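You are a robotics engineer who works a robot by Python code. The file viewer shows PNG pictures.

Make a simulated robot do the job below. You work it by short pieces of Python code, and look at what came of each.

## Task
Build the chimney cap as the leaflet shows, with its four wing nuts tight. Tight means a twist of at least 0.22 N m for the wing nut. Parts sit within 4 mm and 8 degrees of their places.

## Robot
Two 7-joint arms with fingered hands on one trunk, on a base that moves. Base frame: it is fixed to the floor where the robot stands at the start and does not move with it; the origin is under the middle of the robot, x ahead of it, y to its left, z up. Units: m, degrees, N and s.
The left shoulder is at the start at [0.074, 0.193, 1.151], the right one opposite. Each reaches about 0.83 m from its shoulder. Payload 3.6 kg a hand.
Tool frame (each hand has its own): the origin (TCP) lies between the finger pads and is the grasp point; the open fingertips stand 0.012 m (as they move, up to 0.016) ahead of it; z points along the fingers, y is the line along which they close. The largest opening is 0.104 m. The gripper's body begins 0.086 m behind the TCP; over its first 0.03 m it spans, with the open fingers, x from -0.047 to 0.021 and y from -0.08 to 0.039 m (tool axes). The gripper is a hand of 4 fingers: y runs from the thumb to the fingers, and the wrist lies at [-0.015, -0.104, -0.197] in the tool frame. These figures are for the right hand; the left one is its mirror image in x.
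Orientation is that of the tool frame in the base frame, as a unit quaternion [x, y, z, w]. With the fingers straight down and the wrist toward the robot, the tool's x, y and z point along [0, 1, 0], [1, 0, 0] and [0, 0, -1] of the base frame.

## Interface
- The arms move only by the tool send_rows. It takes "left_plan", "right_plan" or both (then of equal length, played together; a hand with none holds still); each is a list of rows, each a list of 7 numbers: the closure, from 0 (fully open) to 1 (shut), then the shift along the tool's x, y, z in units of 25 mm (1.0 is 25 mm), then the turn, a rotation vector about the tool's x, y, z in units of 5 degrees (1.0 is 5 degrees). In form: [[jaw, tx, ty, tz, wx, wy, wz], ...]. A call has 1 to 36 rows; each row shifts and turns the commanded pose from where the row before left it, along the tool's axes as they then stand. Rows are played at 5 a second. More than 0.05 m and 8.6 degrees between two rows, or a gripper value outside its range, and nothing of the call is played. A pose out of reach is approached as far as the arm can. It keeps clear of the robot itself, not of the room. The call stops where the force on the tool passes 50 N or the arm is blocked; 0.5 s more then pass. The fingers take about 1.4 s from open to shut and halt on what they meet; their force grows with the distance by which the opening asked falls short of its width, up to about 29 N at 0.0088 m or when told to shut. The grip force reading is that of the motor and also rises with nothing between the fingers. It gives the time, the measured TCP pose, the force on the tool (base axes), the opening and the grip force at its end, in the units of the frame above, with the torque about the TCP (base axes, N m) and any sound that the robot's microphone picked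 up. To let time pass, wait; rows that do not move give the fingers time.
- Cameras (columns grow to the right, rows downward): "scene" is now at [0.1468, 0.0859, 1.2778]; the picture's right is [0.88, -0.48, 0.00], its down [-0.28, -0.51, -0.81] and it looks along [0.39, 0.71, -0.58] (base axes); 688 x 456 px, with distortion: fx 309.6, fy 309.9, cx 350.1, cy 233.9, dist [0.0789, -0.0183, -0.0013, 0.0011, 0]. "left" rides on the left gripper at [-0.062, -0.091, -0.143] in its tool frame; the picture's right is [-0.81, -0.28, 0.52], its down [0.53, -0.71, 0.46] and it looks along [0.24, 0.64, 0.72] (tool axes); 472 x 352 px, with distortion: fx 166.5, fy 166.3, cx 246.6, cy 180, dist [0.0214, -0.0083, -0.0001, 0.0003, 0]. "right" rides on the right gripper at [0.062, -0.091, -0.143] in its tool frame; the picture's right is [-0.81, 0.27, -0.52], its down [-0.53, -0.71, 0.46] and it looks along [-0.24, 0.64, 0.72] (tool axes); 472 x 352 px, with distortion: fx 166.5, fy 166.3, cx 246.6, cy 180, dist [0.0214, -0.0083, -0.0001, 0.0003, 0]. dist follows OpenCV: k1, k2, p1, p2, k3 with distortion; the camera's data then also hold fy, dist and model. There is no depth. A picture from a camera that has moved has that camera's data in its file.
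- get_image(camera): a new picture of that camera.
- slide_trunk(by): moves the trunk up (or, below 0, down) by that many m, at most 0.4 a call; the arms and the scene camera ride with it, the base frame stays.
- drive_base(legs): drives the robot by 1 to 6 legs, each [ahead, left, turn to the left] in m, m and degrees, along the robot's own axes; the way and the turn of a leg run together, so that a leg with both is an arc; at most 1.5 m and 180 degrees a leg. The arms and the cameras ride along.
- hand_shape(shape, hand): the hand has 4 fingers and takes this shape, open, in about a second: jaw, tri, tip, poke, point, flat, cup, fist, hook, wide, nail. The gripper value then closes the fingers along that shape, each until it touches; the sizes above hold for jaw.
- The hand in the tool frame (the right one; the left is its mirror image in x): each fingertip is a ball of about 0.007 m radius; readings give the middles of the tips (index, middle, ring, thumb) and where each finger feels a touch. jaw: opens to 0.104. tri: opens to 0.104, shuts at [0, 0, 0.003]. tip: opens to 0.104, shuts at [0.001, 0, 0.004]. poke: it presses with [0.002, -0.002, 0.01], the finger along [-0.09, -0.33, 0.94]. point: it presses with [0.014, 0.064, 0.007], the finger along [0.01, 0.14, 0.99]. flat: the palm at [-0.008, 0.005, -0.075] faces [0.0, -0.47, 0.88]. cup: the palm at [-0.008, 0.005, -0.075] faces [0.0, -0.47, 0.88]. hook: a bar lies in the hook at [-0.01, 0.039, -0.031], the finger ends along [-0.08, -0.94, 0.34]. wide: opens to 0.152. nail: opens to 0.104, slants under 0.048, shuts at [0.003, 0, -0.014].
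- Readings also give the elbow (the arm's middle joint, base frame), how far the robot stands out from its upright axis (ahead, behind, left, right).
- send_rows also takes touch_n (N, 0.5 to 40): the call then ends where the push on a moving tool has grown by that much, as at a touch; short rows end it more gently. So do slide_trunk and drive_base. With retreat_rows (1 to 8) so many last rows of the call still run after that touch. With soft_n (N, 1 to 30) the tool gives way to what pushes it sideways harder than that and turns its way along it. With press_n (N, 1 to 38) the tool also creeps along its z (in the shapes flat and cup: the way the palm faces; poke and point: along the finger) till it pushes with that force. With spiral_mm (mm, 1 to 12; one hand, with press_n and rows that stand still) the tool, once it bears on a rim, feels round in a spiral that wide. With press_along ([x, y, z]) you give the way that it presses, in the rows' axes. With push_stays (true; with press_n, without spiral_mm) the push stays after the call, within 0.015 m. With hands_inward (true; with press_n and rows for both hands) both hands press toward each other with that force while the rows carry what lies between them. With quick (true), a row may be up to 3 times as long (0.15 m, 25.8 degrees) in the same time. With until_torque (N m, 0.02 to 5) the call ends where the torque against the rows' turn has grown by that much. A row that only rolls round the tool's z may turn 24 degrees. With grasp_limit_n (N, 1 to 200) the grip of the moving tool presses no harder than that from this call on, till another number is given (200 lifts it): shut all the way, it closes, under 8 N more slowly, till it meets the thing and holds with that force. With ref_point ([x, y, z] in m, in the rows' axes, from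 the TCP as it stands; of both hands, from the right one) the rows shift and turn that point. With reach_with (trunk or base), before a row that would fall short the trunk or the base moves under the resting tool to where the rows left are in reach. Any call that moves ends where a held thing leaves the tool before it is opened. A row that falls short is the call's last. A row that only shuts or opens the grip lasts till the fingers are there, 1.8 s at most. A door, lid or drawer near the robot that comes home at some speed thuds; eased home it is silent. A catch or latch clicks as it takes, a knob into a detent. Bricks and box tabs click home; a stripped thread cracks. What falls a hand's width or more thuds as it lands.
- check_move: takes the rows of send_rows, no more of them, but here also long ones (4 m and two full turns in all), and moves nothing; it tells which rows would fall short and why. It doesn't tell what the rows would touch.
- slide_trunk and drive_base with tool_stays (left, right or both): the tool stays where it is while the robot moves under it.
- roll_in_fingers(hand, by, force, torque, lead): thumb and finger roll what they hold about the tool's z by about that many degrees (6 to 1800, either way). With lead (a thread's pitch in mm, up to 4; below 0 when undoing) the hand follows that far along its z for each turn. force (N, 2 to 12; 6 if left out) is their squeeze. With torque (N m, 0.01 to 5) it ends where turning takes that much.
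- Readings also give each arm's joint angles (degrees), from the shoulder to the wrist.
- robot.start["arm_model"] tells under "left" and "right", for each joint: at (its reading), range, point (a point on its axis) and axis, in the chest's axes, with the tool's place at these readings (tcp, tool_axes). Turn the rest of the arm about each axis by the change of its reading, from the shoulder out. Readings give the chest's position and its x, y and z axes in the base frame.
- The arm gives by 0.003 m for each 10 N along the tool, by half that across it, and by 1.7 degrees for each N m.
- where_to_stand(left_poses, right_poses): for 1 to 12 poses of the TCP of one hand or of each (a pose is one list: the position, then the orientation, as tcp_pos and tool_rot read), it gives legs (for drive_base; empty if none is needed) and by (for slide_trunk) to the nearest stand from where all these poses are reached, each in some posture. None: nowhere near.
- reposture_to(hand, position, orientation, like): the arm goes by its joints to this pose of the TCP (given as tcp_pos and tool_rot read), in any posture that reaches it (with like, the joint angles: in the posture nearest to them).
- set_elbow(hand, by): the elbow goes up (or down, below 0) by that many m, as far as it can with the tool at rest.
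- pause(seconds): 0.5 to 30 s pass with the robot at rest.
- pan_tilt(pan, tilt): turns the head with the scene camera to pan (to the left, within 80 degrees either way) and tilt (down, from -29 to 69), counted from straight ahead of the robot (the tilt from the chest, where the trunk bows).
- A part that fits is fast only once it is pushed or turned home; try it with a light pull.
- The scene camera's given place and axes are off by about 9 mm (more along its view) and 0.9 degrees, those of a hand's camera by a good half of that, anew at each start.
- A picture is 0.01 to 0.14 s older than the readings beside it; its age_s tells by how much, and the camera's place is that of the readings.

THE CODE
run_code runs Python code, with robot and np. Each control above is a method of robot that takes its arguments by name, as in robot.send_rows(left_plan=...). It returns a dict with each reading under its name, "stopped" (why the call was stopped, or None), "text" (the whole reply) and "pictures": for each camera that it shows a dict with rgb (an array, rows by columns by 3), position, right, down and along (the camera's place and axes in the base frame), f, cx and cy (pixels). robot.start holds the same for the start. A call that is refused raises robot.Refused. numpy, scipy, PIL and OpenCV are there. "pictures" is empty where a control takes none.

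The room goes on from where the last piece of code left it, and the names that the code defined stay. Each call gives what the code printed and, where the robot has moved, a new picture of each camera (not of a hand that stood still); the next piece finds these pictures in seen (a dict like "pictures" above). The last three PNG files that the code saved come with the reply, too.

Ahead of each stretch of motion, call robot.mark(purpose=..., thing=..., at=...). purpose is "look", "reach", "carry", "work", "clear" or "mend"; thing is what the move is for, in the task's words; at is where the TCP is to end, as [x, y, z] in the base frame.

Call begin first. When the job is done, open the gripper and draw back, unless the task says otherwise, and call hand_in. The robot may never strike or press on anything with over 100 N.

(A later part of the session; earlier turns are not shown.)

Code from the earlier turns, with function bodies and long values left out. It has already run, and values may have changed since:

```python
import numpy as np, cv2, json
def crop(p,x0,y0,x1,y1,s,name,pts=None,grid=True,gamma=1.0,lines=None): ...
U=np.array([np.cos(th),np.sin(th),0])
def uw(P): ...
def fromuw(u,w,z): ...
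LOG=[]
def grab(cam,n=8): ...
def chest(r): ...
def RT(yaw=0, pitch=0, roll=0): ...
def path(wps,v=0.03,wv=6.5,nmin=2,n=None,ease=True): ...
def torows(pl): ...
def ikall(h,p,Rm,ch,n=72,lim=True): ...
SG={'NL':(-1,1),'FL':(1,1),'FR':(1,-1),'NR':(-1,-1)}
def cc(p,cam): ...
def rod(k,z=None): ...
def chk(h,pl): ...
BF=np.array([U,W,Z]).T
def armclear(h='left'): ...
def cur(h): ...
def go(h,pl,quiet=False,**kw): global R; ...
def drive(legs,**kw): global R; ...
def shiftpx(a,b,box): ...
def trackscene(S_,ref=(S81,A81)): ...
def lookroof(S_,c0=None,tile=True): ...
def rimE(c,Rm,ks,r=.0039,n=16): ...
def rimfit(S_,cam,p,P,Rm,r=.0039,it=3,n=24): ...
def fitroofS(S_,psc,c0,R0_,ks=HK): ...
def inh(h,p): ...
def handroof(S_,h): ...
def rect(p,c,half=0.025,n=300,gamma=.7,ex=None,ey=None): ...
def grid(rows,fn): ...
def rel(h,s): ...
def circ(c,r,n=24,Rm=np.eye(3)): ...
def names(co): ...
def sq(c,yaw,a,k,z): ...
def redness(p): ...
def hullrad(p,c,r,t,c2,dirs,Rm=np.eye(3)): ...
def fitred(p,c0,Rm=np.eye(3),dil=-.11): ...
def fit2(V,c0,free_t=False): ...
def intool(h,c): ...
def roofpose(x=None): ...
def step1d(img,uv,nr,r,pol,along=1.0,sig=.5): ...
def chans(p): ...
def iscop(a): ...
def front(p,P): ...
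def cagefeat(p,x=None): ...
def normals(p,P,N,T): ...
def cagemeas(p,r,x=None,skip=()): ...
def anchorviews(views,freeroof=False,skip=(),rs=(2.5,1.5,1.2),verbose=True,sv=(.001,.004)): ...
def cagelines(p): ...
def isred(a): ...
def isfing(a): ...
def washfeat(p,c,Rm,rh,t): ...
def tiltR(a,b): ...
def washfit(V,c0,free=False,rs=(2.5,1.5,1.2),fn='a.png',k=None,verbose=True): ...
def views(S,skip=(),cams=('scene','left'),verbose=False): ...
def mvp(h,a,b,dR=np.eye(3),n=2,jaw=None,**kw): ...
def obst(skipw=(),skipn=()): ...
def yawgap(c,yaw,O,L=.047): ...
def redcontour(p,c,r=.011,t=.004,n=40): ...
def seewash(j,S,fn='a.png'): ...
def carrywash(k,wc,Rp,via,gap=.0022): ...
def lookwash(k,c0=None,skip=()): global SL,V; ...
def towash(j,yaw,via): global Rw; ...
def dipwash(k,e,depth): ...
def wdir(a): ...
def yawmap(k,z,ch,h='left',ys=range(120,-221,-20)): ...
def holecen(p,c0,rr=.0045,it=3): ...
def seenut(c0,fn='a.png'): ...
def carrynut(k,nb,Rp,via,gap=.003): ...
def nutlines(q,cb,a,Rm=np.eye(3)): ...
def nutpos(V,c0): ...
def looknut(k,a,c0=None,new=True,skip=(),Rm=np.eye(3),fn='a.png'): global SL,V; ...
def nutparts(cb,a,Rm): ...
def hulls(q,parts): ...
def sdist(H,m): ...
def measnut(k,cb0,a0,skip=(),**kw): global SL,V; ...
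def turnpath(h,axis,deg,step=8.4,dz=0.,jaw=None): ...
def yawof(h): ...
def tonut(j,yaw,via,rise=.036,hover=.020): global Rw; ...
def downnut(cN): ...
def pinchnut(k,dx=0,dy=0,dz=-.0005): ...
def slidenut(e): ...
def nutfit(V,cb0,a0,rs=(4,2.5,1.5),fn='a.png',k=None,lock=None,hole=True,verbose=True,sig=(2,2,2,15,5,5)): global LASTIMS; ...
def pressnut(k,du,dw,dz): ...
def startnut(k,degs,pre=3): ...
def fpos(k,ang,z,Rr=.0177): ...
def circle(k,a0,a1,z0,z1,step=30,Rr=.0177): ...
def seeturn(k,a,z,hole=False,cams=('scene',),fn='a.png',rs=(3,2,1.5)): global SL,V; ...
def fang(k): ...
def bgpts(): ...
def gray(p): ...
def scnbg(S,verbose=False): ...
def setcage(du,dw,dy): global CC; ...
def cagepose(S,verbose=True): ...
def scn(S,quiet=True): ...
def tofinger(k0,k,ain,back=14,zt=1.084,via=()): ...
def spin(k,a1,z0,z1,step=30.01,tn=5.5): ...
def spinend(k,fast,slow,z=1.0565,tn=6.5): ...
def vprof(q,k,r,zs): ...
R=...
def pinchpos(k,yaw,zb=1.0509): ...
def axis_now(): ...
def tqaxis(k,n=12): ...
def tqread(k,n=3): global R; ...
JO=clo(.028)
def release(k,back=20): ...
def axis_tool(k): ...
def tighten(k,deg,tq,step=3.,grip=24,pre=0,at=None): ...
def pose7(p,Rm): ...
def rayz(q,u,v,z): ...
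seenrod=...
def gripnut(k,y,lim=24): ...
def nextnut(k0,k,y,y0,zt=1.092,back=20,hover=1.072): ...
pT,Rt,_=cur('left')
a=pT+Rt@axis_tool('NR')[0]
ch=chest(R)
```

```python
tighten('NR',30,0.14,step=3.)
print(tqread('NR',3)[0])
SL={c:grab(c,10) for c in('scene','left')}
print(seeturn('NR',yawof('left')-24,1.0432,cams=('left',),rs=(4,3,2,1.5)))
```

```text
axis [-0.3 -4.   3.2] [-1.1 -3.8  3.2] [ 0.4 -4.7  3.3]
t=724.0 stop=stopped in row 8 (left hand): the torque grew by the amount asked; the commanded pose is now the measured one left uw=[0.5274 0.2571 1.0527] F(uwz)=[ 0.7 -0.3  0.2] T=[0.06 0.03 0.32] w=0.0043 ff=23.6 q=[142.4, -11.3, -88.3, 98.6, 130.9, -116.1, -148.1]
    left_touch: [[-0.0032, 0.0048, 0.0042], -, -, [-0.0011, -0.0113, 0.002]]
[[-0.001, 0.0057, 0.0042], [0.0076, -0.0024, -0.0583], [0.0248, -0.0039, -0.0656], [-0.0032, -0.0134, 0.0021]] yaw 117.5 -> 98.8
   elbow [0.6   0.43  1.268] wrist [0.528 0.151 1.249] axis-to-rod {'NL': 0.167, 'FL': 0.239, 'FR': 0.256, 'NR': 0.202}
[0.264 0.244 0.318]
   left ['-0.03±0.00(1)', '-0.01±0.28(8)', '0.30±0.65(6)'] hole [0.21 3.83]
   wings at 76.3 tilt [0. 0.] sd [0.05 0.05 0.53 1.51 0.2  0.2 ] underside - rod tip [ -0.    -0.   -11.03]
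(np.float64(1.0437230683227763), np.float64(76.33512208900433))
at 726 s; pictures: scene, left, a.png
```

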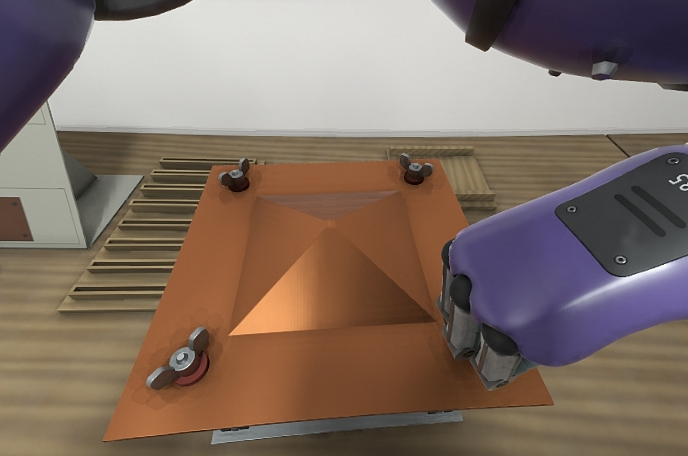

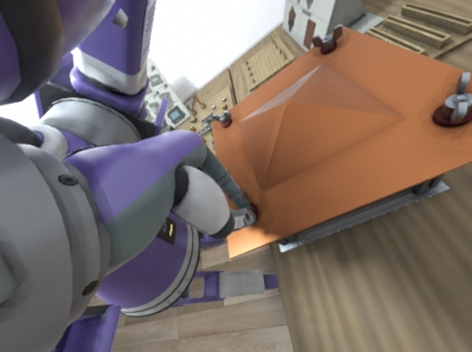

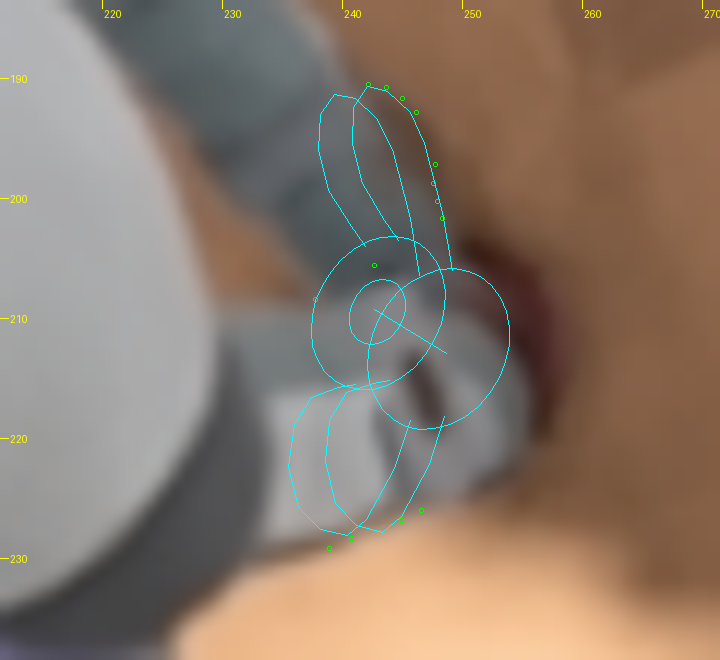

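```python
y=-165
pl=nextnut('NR','NL',y,yawof('left')-360,zt=1.088);print(len(pl))
r=chk('left',pl+[(pinchpos('NL',y),RT(y),JO)]+[(pinchpos('NL',yy),RT(yy),JO) for yy in np.linspace(y,y-60,9)[1:]])
if 'every row is in reach' in r['text']:
    k='NL';robot.mark(purpose='reach',thing='wing nut',at=[float(x) for x in pinchpos(k,y)])
    go('left',pl);print(R['left_fingertips']);armclear()
    SL={c:grab(c,10) for c in('scene','left')};cagepose(SL,False)
    print(seeturn('NR',76,1.0432,fn='b.png'))
    print(seeturn('NL',-30,1.0432,cams=('scene','left')))
```

```text
18
   CHECK: every row is in reach
t=729.5 stop=None left uw=[0.5153 0.4403 1.0757] F(uwz)=[ 0.2  0.  -0.3] T=[ 0.   -0.03  0.  ] w=0.0297 ff=0.1 q=[145.4, 47.2, -93.8, 125.6, 150.1, -89.6, -86.2]
[[-0.0006, 0.0217, 0.0043], [0.0076, -0.0038, -0.0477], [0.0252, -0.0072, -0.0568], [-0.0009, -0.0218, 0.0027]]
   elbow [0.54  0.729 1.251] wrist [0.621 0.452 1.273] axis-to-rod {'NL': 0.221, 'FL': 0.233, 'FR': 0.302, 'NR': 0.31}
   cap moved by [-0.46  0.18 -0.01] rms 0.16 | in all [-2.61 -0.23  2.14]
   scene ['-0.24±0.11(17)', '0.08±0.28(23)', '0.08±0.43(29)'] hole [ 0.16 -1.16]
   wings at 74.2 tilt [ 0.2 -0. ] sd [0.06 0.06 0.25 0.38 0.29 0.2 ] underside - rod tip [ -0.04  -0.04 -11.11]
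(np.float64(1.0436401186246356), np.float64(74.21022894456581))
   scene ['-', '-', '-'] hole [ 2.19 -3.08]
   left ['-0.22±0.23(8)', '0.52±0.56(3)', '-0.06±0.14(11)'] hole [ 1.12 -3.85]
   wings at -29.3 tilt [ 0. -0.] sd [0.05 0.05 0.58 1.72 0.2  0.2 ] underside - rod tip [  0.   -0.  -11.6]
(np.float64(1.0431548597607876), np.float64(-29.27318719846046))
at 730 s; pictures: scene, left, b.png, a.png
```

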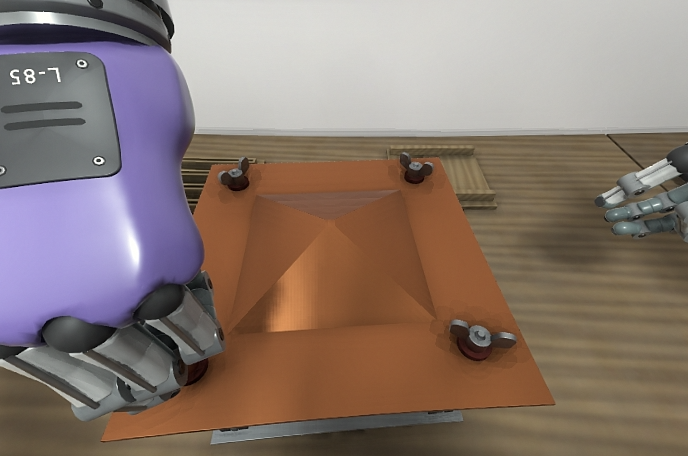

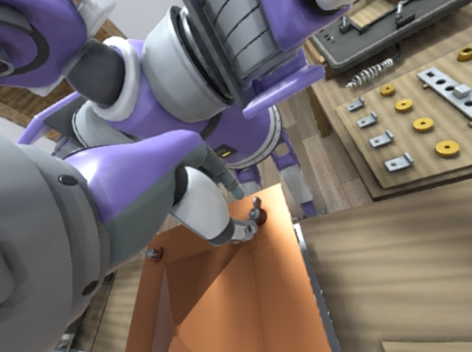

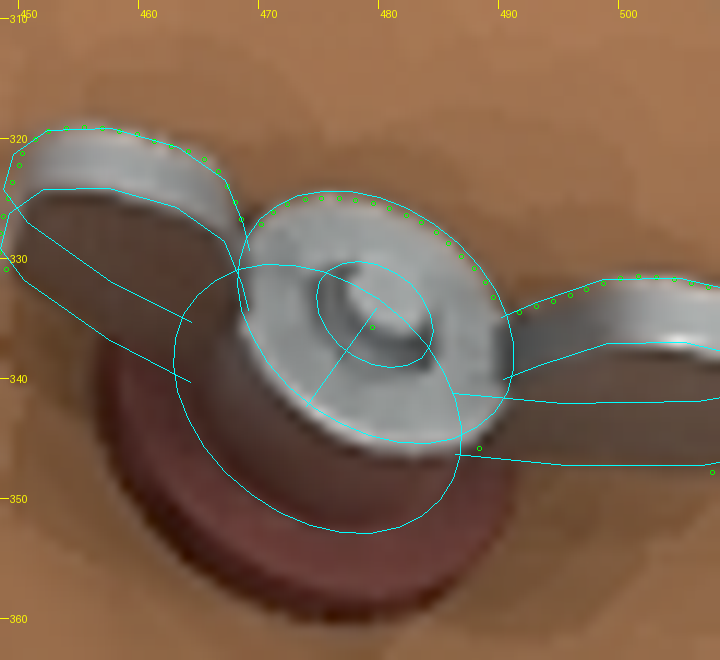

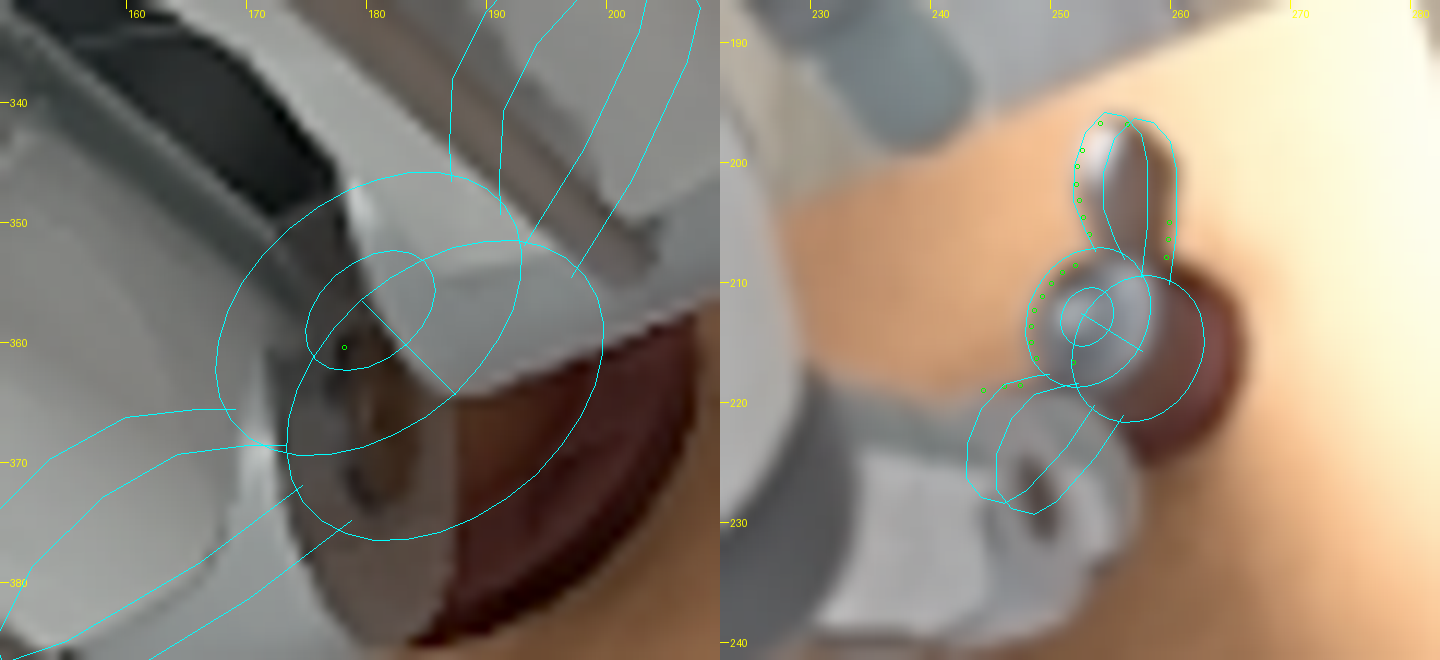

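```python
if gripnut('NL',-165):
    tighten('NL',55,0.29,step=3.)
    print(tqread('NL',3)[0])
    SL={c:grab(c,10) for c in('scene','left')}
    print(seeturn('NL',yawof('left')-24,1.0432,cams=('left',),rs=(4,3,2,1.5)))
```

```text
t=730.8 stop=None left uw=[0.5155 0.4423 1.0537] F(uwz)=[-1.4  0.  -0.1] T=[ 0.03 -0.02  0.02] w=0.0297 ff=0.0 q=[142.8, 47.9, -94.9, 127.7, 146.8, -87.5, -86.2]
[[-0.0006, 0.0217, 0.0043], [0.0076, -0.0038, -0.0477], [0.0252, -0.0072, -0.0568], [-0.0009, -0.0218, 0.0027]]
t=732.5 stop=None left uw=[0.5135 0.4421 1.0523] F(uwz)=[-2.8  1.5  0.2] T=[ 0.01  0.06 -0.04] w=0.0062 ff=24.3 q=[142.7, 48.0, -94.9, 127.8, 146.9, -87.5, -86.1]
    left_mean force: [-0.77, -0.37, 0.22]
    left_touch: [[-0.0006, 0.0065, 0.004], -, -, [0.0006, -0.0085, 0.0015]]
[[-0.0022, 0.0092, 0.004], [0.0084, -0.0034, -0.052], [0.0248, -0.007, -0.0599], [0.002, -0.0131, 0.0016]] [array([ 0.1, -1.5,  2.8]), array([-0.1, -2. ,  2.8]), array([ 0.3, -0.3,  2.8])]
axis [ 0.1 -1.5  2.8] [-0.1 -2.   2.8] [ 0.3 -0.3  2.8]
t=736.2 stop=stopped in row 13 (left hand): the torque grew by the amount asked; the commanded pose is now the measured one left uw=[0.5134 0.4416 1.0545] F(uwz)=[-1.5 -0.4 -0.4] T=[0.03 0.01 0.23] w=0.0019 ff=24.1 q=[137.6, 36.6, -88.4, 125.7, 145.0, -101.8, -104.1]
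    left_touch: [[-0.0006, 0.0067, 0.0033], -, -, [-0.0041, -0.0092, 0.0032]]
[[-0.001, 0.0077, 0.0055], [0.0074, -0.0016, -0.058], [0.0255, -0.0041, -0.0668], [-0.0047, -0.0122, 0.0028]] yaw -165.1 -> 161.4
   elbow [0.583 0.683 1.234] wrist [0.609 0.395 1.252] axis-to-rod {'NL': 0.208, 'FL': 0.217, 'FR': 0.258, 'NR': 0.256}
[0.239 0.27  0.31 ]
   left ['0.21±0.33(3)', '-', '0.39±0.17(3)'] hole [-4.04  3.68]
   wings at 146.5 tilt [0. 0.] sd [ 0.05  0.05  0.72 12.42  0.2   0.2 ] underside - rod tip [ 0.   -0.01 -9.39]
(np.float64(1.0453675400282907), np.float64(146.4697378752063))
at 738 s; pictures: scene, left, a.png
```

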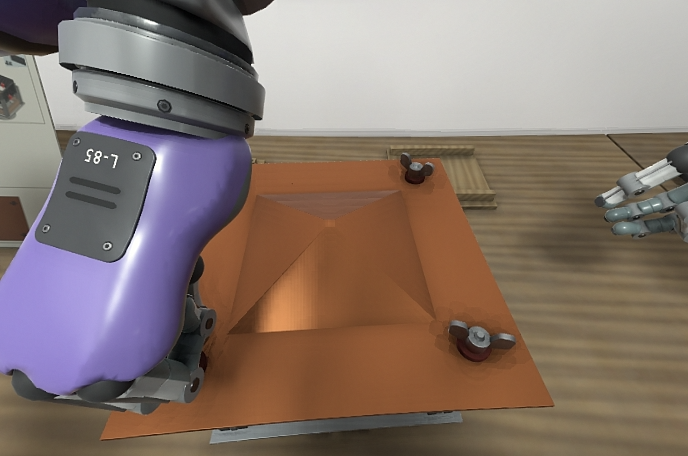

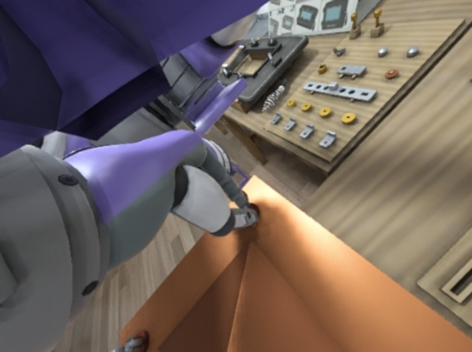

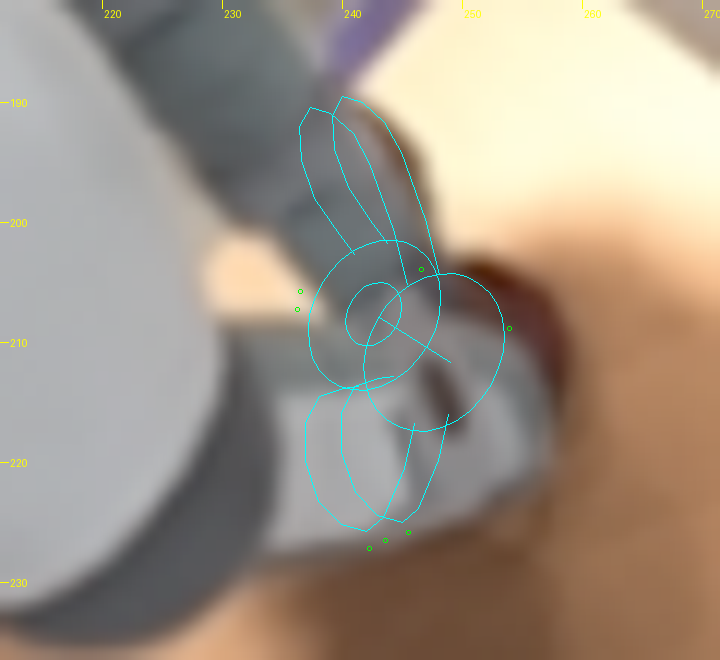

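```python
tighten('NL',24,0.12,step=3.)
print(tqread('NL',3)[0])
SL={c:grab(c,10) for c in('scene','left')}
print(seeturn('NL',yawof('left')-20,1.0432,cams=('left',),rs=(4,3,2,1.5)))
```

```text
axis [-1.7 -1.8  4.2] [-2.8 -2.3  4.2] [-0.5 -0.3  4.1]
t=740.1 stop=None left uw=[0.5126 0.4422 1.0538] F(uwz)=[-1.6  0.1  4.3] T=[ 0.1  -0.03  0.42] w=0.0016 ff=24.2 q=[135.1, 29.9, -84.0, 127.7, 142.0, -110.6, -115.7]
    left_touch: [[-0.0035, 0.0075, 0.0021], -, -, [-0.002, -0.0103, 0.0024]]
[[-0.001, 0.0077, 0.0055], [0.0074, -0.0016, -0.058], [0.0255, -0.0041, -0.0668], [-0.0049, -0.0107, 0.0028]] yaw 161.4 -> 137.9
   elbow [0.602 0.65  1.23 ] wrist [0.581 0.362 1.252] axis-to-rod {'NL': 0.198, 'FL': 0.221, 'FR': 0.258, 'NR': 0.231}
[0.44  0.419 0.42 ]
   left ['0.01±0.98(2)', '-0.05±0.18(11)', '0.07±0.43(5)'] hole [0.32 3.83]
   wings at 127.5 tilt [ 0. -0.] sd [0.05 0.05 0.58 1.36 0.2  0.2 ] underside - rod tip [ -0.    -0.01 -12.14]
(np.float64(1.042609112663627), np.float64(127.46639569545398))
at 742 s; pictures: scene, left, a.png
```

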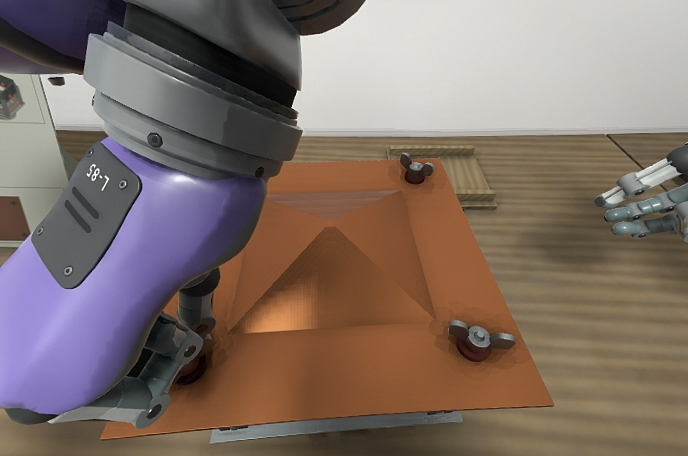

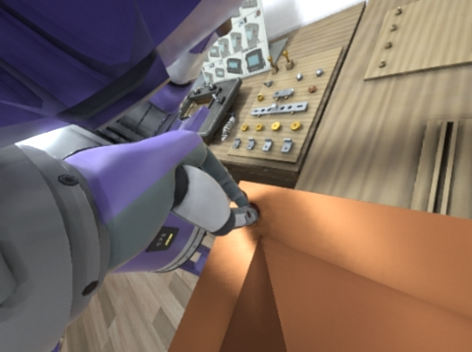

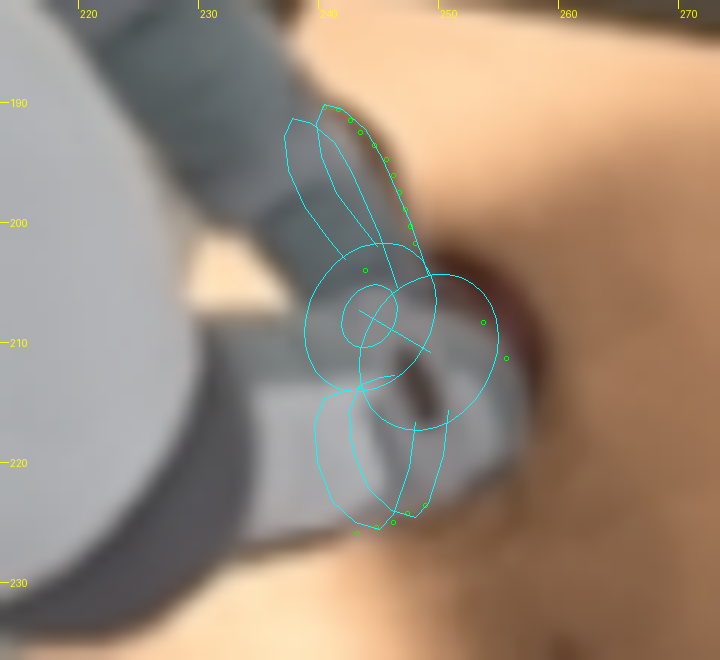

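```python
print([l for t in LOG[-14:] for l in t.split('\n') if 'sound' in l or 'crack' in l or 'hear' in l])
pl=release('NL',28);p1,R1,_=pl[-1];y1=yawof('left')-360+28
wps=[(p1,R1,JO),(np.r_[p1[:2],1.080],R1,JO),(fromuw(.516,.47,1.108),RT(y1+22),JO*.8),(fromuw(.53,.54,1.125),RT(-130),.3),(fromuw(.55,.60,1.125),RT(-95),0.)]
pl=pl+path(wps,v=.026,wv=8.)[1:];print(len(pl))
r=chk('left',pl)
if 'every row is in reach' in r['text']:
    robot.mark(purpose='clear',thing='wing nut',at=[float(x) for x in pl[-1][0]-U*.16])
    go('left',pl);armclear()
    S3={c:grab(c,10) for c in('scene','left','right')};cagepose(S3,False)
    for k_,a_,f_ in(('NL',128,'a.png'),('FL',153,'b.png'),('FR',52,'b.png'),('NR',74,'b.png')): print(k_,seeturn(k_,a_,1.0432,fn=f_))
    drive([[-.16,0,0]])
    S4={c:grab(c,10) for c in('scene','left','right')}
    crop(S4['scene'],170,70,510,330,4,'c.png',gamma=.75,grid=False)
```

```text
[]
21
   CHECK: every row is in reach
t=746.1 stop=None left uw=[0.5539 0.5989 1.1241] F(uwz)=[ 0.   0.  -0.2] T=[ 0.01 -0.04  0.01] w=0.0913 ff=0.0 q=[151.6, 87.2, -87.9, 119.4, 140.8, -95.8, -48.2]
   elbow [0.368 0.833 1.175] wrist [0.58  0.701 1.321] axis-to-rod {'NL': 0.225, 'FL': 0.382, 'FR': 0.477, 'NR': 0.351}
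   cap moved by [ 0.1   0.25 -0.38] rms 0.20 | in all [-2.51  0.02  1.76]
   scene ['-0.22±0.11(19)', '0.12±0.42(47)', '-0.07±0.31(22)'] hole [-2.81  0.69]
   wings at 121.4 tilt [-0.2 -0. ] sd [0.06 0.05 0.19 0.37 0.26 0.19] underside - rod tip [ -0.04   0.02 -11.54]
NL (np.float64(1.043216811103408), np.float64(121.3738555586316))
   scene ['-0.19±0.27(17)', '0.28±0.28(20)', '-0.21±0.29(11)'] hole [ 1.06 -0.15]
   wings at 150.5 tilt [-0.  0.] sd [0.05 0.05 0.17 0.85 0.2  0.2 ] underside - rod tip [ -0.01   0.02 -11.64]
FL (np.float64(1.043113963161348), np.float64(150.49654282817846))
   scene ['-0.25±0.12(8)', '-0.07±0.24(11)', '0.11±0.34(21)'] hole [-6.46 -2.42]
   wings at 51.6 tilt [-0.1  0. ] sd [0.05 0.05 0.19 1.18 0.2  0.2 ] underside - rod tip [  0.     0.01 -11.41]
FR (np.float64(1.0433485214082605), np.float64(51.63889090648968))
   scene ['-0.19±0.15(17)', '0.07±0.32(24)', '0.06±0.40(31)'] hole [-0.92 -1.49]
   wings at 73.8 tilt [ 0.2 -0.1] sd [0.06 0.06 0.23 0.38 0.27 0.2 ] underside - rod tip [ -0.04  -0.03 -11.11]
NR (np.float64(1.0436468389100249), np.float64(73.79263558698294))
770.4 None [-0.0199, 0.3452, 17.8] [0.0895 0.334  0.    ] chest [0.1488 0.332  1.1601]
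left [0.3953 0.6011 1.1239] [0.3958 0.601  1.1237]
right [0.5146 0.0764 1.0303] [0.5149 0.0764 1.0304]
at 774 s; pictures: scene, right, left, a.png, b.png, c.png
```

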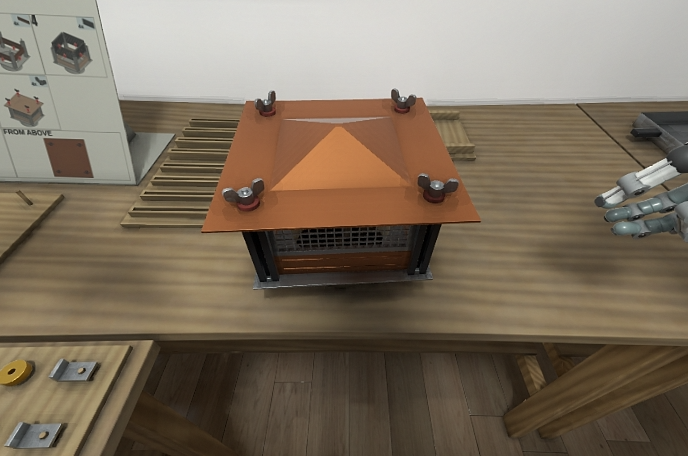

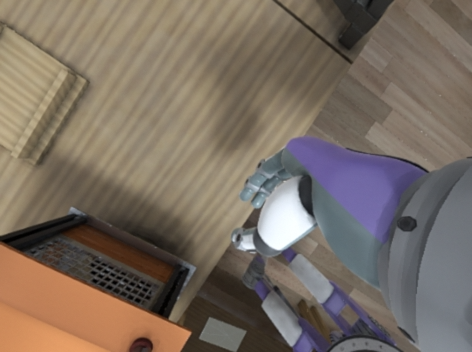

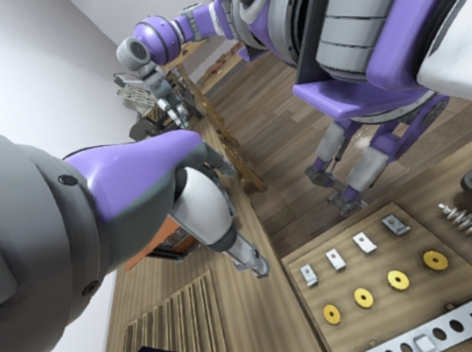

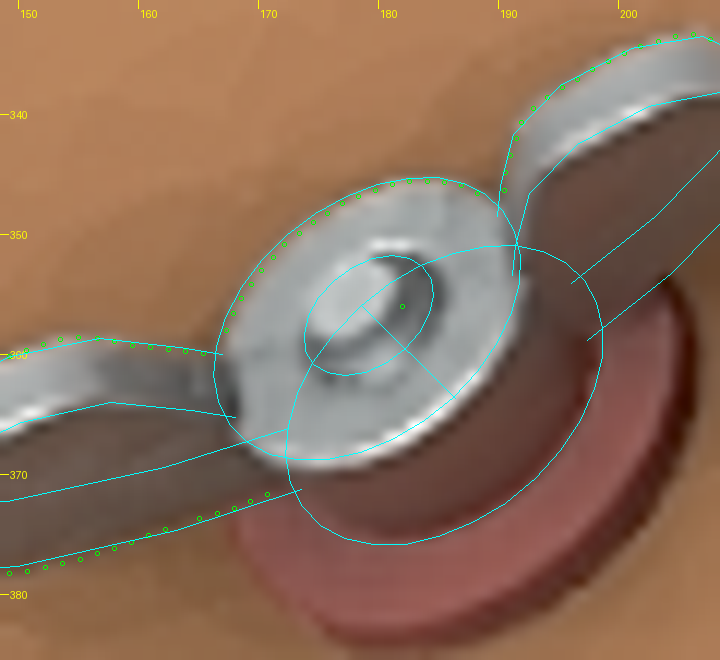

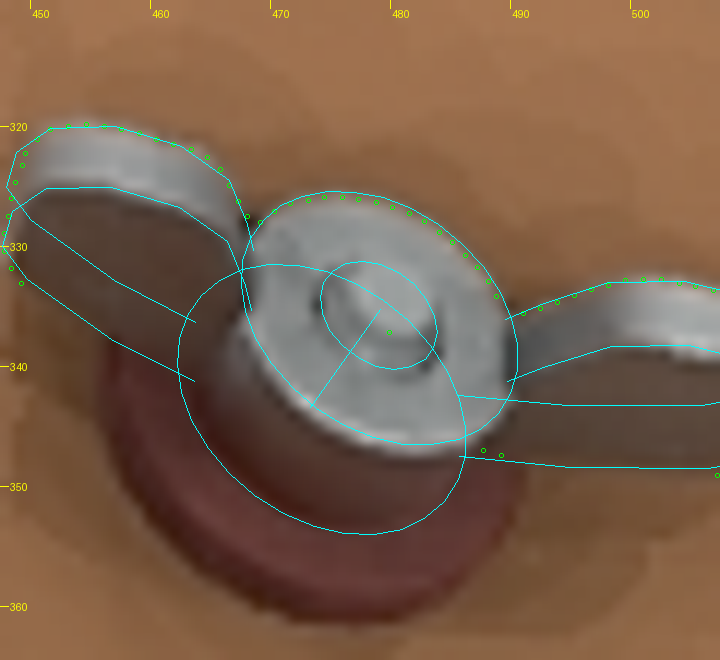

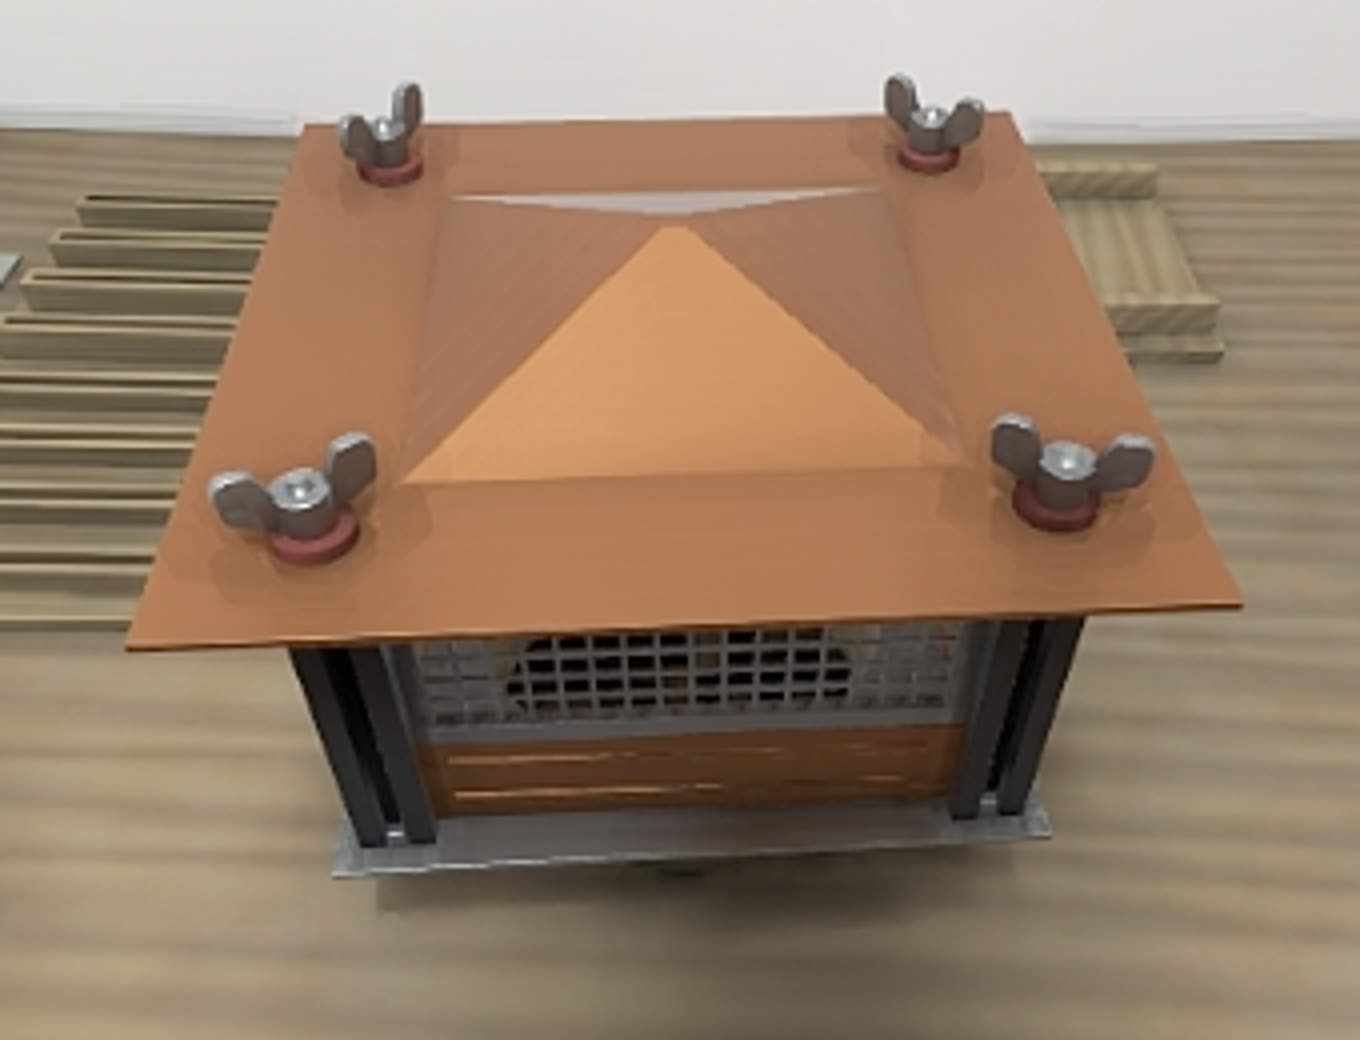

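```python
ch=chest(R)
for d in(.08,.10,.12):
    c2=(ch[0]+U*d,)+tuple(ch[1:]);print(d)
    yawmap('FR',1.054,c2,ys=(-83,-110,-130,-142,-150));yawmap('NR',1.054,c2,ys=(-61,-90,-120))
ch=chest(R);print('right hand, no step');yawmap('FR',1.054,ch,h='right',ys=(110,97,80,60,38));yawmap('NR',1.054,ch,h='right',ys=(119,90,60))
print(yawof('right'),uw(cur('right')[0]),(BF.T@cur('right')[1]).round(2))
for cam in('scene',): print(cam,[((uw(seenrod(S4,k_,cam))-uw(rod(k_)))*1e3).round(1) for k_ in SG])
```

```text
0.08
FR -83:16(77,118,-62,-28) -110:16(58,135,-78,-64) -130:18(37,146,-95,-90) -142:- -150:-
NR -61:13(128,83,-67,47) -90:14(120,105,-56,3) -120:13(107,126,-66,-39)
0.1
FR -83:15(83,116,-61,-24) -110:15(66,135,-75,-61) -130:18(50,139,-91,-83) -142:15(37,144,-101,-97) -150:10(26,151,-108,-109)
NR -61:13(132,82,-68,52) -90:13(123,103,-56,7) -120:13(111,124,-64,-35)
0.12
FR -83:15(89,115,-59,-20) -110:14(73,134,-72,-57) -130:16(59,140,-87,-79) -142:16(50,142,-96,-91) -150:13(43,143,-103,-100)
NR -61:13(135,81,-70,56) -90:13(127,101,-56,12) -120:12(115,123,-63,-31)
right hand, no step
FR 110:- 97:26(35,144,-86,-77) 80:18(55,130,-72,-52) 60:17(70,116,-61,-23) 38:17(81,94,-59,12)
NR 119:12(97,138,-77,-67) 90:12(110,125,-63,-35) 60:9(123,101,-58,9)
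-81.96618628478525 [0.5146 0.0764 1.0303] [[ 0.99  0.1   0.1 ]
 [ 0.   -0.71  0.7 ]
 [ 0.14 -0.7  -0.7 ]]
scene [array([ 0.1, -0.9, -0.6]), array([ 0.2, -1. , -0.5]), array([ 0. , -1. , -0.7]), array([ 0. , -0.9, -0.9])]
at 774 s; pictures: none, as the robot has not moved
```

```python
k='NR';y=-61;p0,R0,_=cur('left');tg=pinchpos(k,y,1.074)
wps=[(p0,R0,0.),(fromuw(.44,.47,1.118),RT(-84),.3),(fromuw(.505,.31,1.10),RT(-68),JO),(fromuw(.526,.258,1.09),RT(-62),JO),(tg,RT(y),JO)]
pl=path(wps,v=.032,wv=7.5);print(len(pl))
r=chk('left',pl+[(pinchpos(k,y),RT(y),JO)]+[(pinchpos(k,yy),RT(yy),JO) for yy in np.linspace(y,y-64,9)[1:]])
if 'every row is in reach' in r['text']:
    robot.mark(purpose='reach',thing='wing nut',at=[float(x) for x in pinchpos(k,y)])
    go('left',pl);print(R['left_fingertips']);armclear()
    def scn(S,quiet=True): return cc(S['scene'],'scene')
    print(seeturn('NR',74,1.0432,cams=('scene','left')))
    for cam in('scene','left'): print(cam,((uw(seenrod(SL,k,cam))-uw(rod(k)))*1e3).round(1))
```

```text
15
   CHECK: every row is in reach
t=779.6 stop=None left uw=[0.5285 0.253  1.0758] F(uwz)=[ 0.9 -0.3  0. ] T=[0.04 0.01 0.  ] w=0.0261 ff=0.0 q=[148.4, 26.0, -99.0, 111.3, 99.1, -51.2, 28.0]
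[[-0.0004, 0.0216, 0.0033], [0.009, -0.0045, -0.0469], [0.025, -0.0069, -0.0554], [-0.0006, -0.022, 0.0027]]
   elbow [0.428 0.632 1.288] wrist [0.491 0.35  1.274] axis-to-rod {'NL': 0.227, 'FL': 0.32, 'FR': 0.326, 'NR': 0.243}
   scene ['-0.07±0.25(14)', '-0.20±0.27(10)', '0.09±0.26(27)'] hole [7.3  1.39]
   left ['-0.16±0.25(15)', '-', '0.11±0.27(16)'] hole [ 0.07 -6.03]
   wings at 75.1 tilt [0. 0.] sd [0.05 0.05 0.16 0.97 0.2  0.2 ] underside - rod tip [  0.01  -0.01 -11.14]
(np.float64(1.0436119978062186), np.float64(75.0933138689953))
scene [-0.3 -1.  -1. ]
left [0.1 1.2 0.8]
at 780 s; pictures: scene, left, a.png
```

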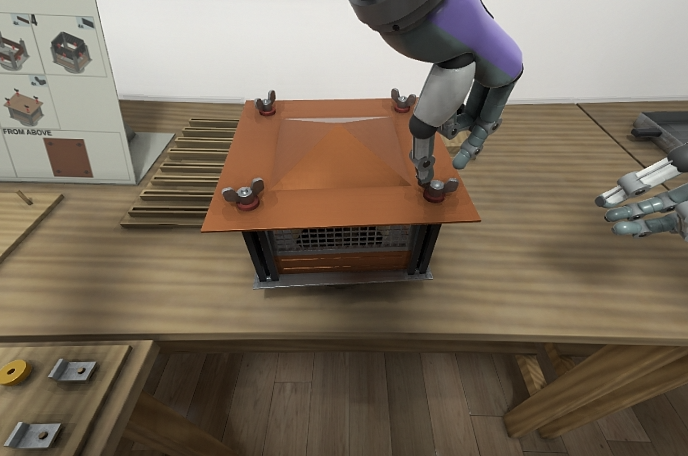

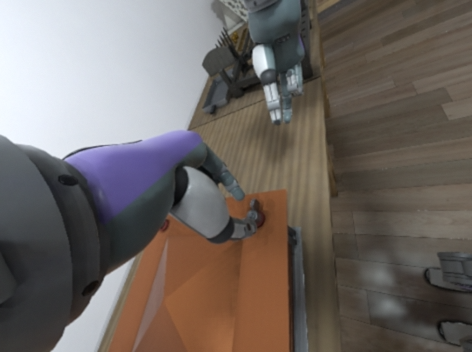

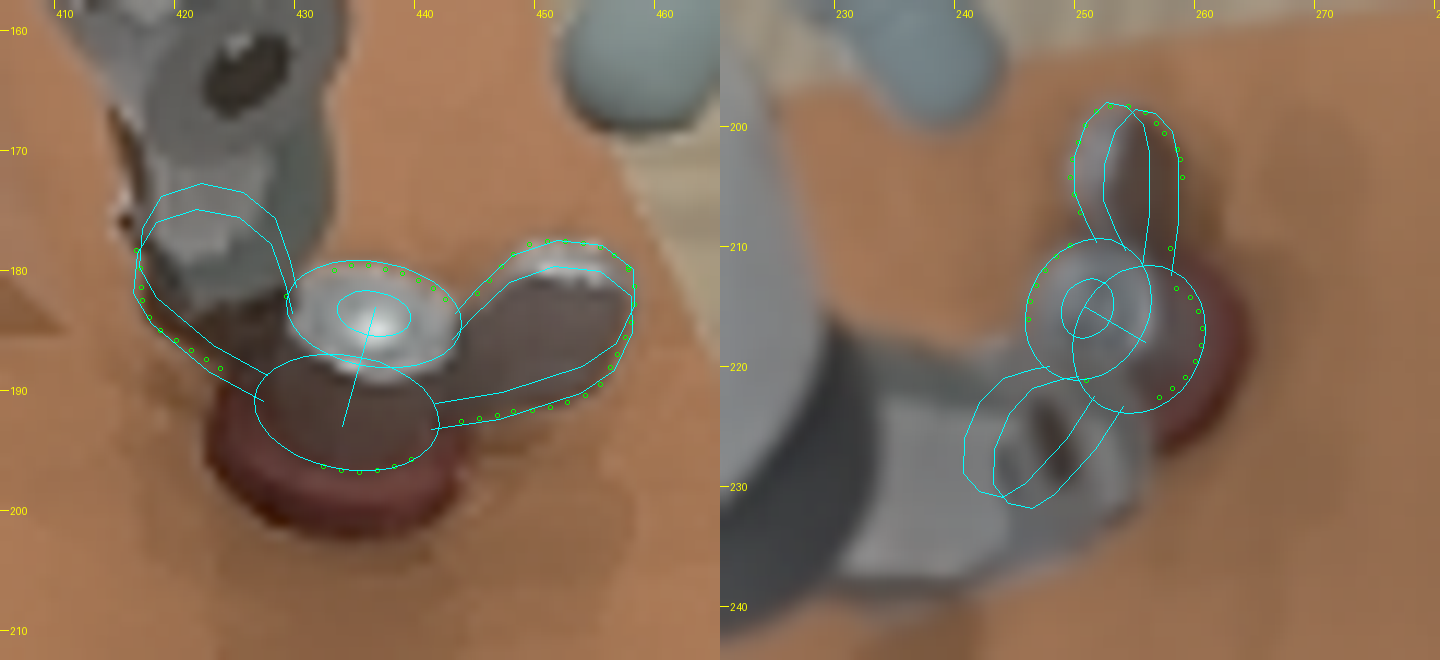

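```python
def topup(k,deg,tq=.42):
    t,m,r_=axis_tool(k);pT,Rt,_=cur('left');a=pT+Rt@t;y0=yawof('left')
    pl=turnpath('left',a,deg,step=3.5,jaw=1.,dz=-.0005)
    r=robot.check_move(left_plan=torows(pl))
    if 'every row is in reach' not in r['text']: print(r['text'][:300]);return
    robot.mark(purpose='work',thing='wing nut',at=[float(x) for x in pl[-1][0]])
    go('left',pl,until_torque=tq);print(R['left_fingertips'],'yaw',round(y0,1),'->',round(yawof('left'),1));armclear()
    print(tqread(k,3)[0]);print(seeturn(k,yawof('left')-16,1.0432,cams=('scene','left'),rs=(4,3,2,1.5)))
if gripnut('NR',-60): topup('NR',60)
```

```text
t=780.9 stop=None left uw=[0.5267 0.2541 1.0551] F(uwz)=[ 0.5 -0.5  0.2] T=[ 0.02  0.02 -0.02] w=0.026 ff=0.1 q=[147.4, 26.0, -101.9, 113.6, 94.7, -48.0, 31.9]
[[-0.0004, 0.0216, 0.0033], [0.009, -0.0045, -0.0469], [0.025, -0.0069, -0.0554], [-0.0006, -0.022, 0.0027]]
t=782.4 stop=None left uw=[0.5267 0.2539 1.055 ] F(uwz)=[ 1.5 -0.1  0.6] T=[ 0.01 -0.01  0.09] w=0.0083 ff=21.7 q=[147.4, 26.0, -102.0, 113.7, 94.4, -48.0, 32.3]
    left_mean force: [0.75, 0.19, 0.12]
    left_touch: [[-0.0022, 0.0081, 0.0041], -, -, [0.001, -0.0055, 0.0027]]
[[-0.0016, 0.0112, 0.004], [0.0089, -0.0032, -0.0515], [0.025, -0.0064, -0.0602], [-0.0012, -0.0112, 0.0036]] [array([-0.3,  0.2,  3.8]), array([-1.4,  0. ,  3.8]), array([0.8, 1. , 3.8])]
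t=786.1 stop=stopped in row 11 (left hand): the torque grew by the amount asked; the commanded pose is now the measured one left uw=[0.529  0.2549 1.0535] F(uwz)=[2.  1.5 0.3] T=[-0.04 -0.03  0.42] w=0.0068 ff=23.4 q=[135.3, 26.0, -91.1, 102.1, 114.7, -56.7, -16.4]
    left_touch: [[-0.0037, 0.0092, 0.0034], -, -, [-0.0032, -0.0091, 0.0035]]
[[-0.0009, 0.0093, 0.0037], [0.0082, -0.0021, -0.0593], [0.0242, -0.0039, -0.0666], [-0.0051, -0.0103, 0.0029]] yaw -60.1 -> -90.5
   elbow [0.451 0.634 1.23 ] wrist [0.543 0.36  1.251] axis-to-rod {'NL': 0.189, 'FL': 0.266, 'FR': 0.278, 'NR': 0.224}
[0.427 0.419 0.429]
   scene ['-0.14±0.24(10)', '-0.06±0.39(12)', '0.57±0.42(4)'] hole [1.69 0.04]
   left ['-0.36±0.99(5)', '0.01±0.51(10)', '0.59±0.36(4)'] hole [-1.83  6.56]
   wings at -103.6 tilt [-0.1  0. ] sd [0.05 0.06 0.23 1.22 0.24 0.2 ] underside - rod tip [  0.01   0.03 -11.83]
(np.float64(1.0429267470511263), np.float64(-103.62337470655638))
at 788 s; pictures: scene, left, a.png
```

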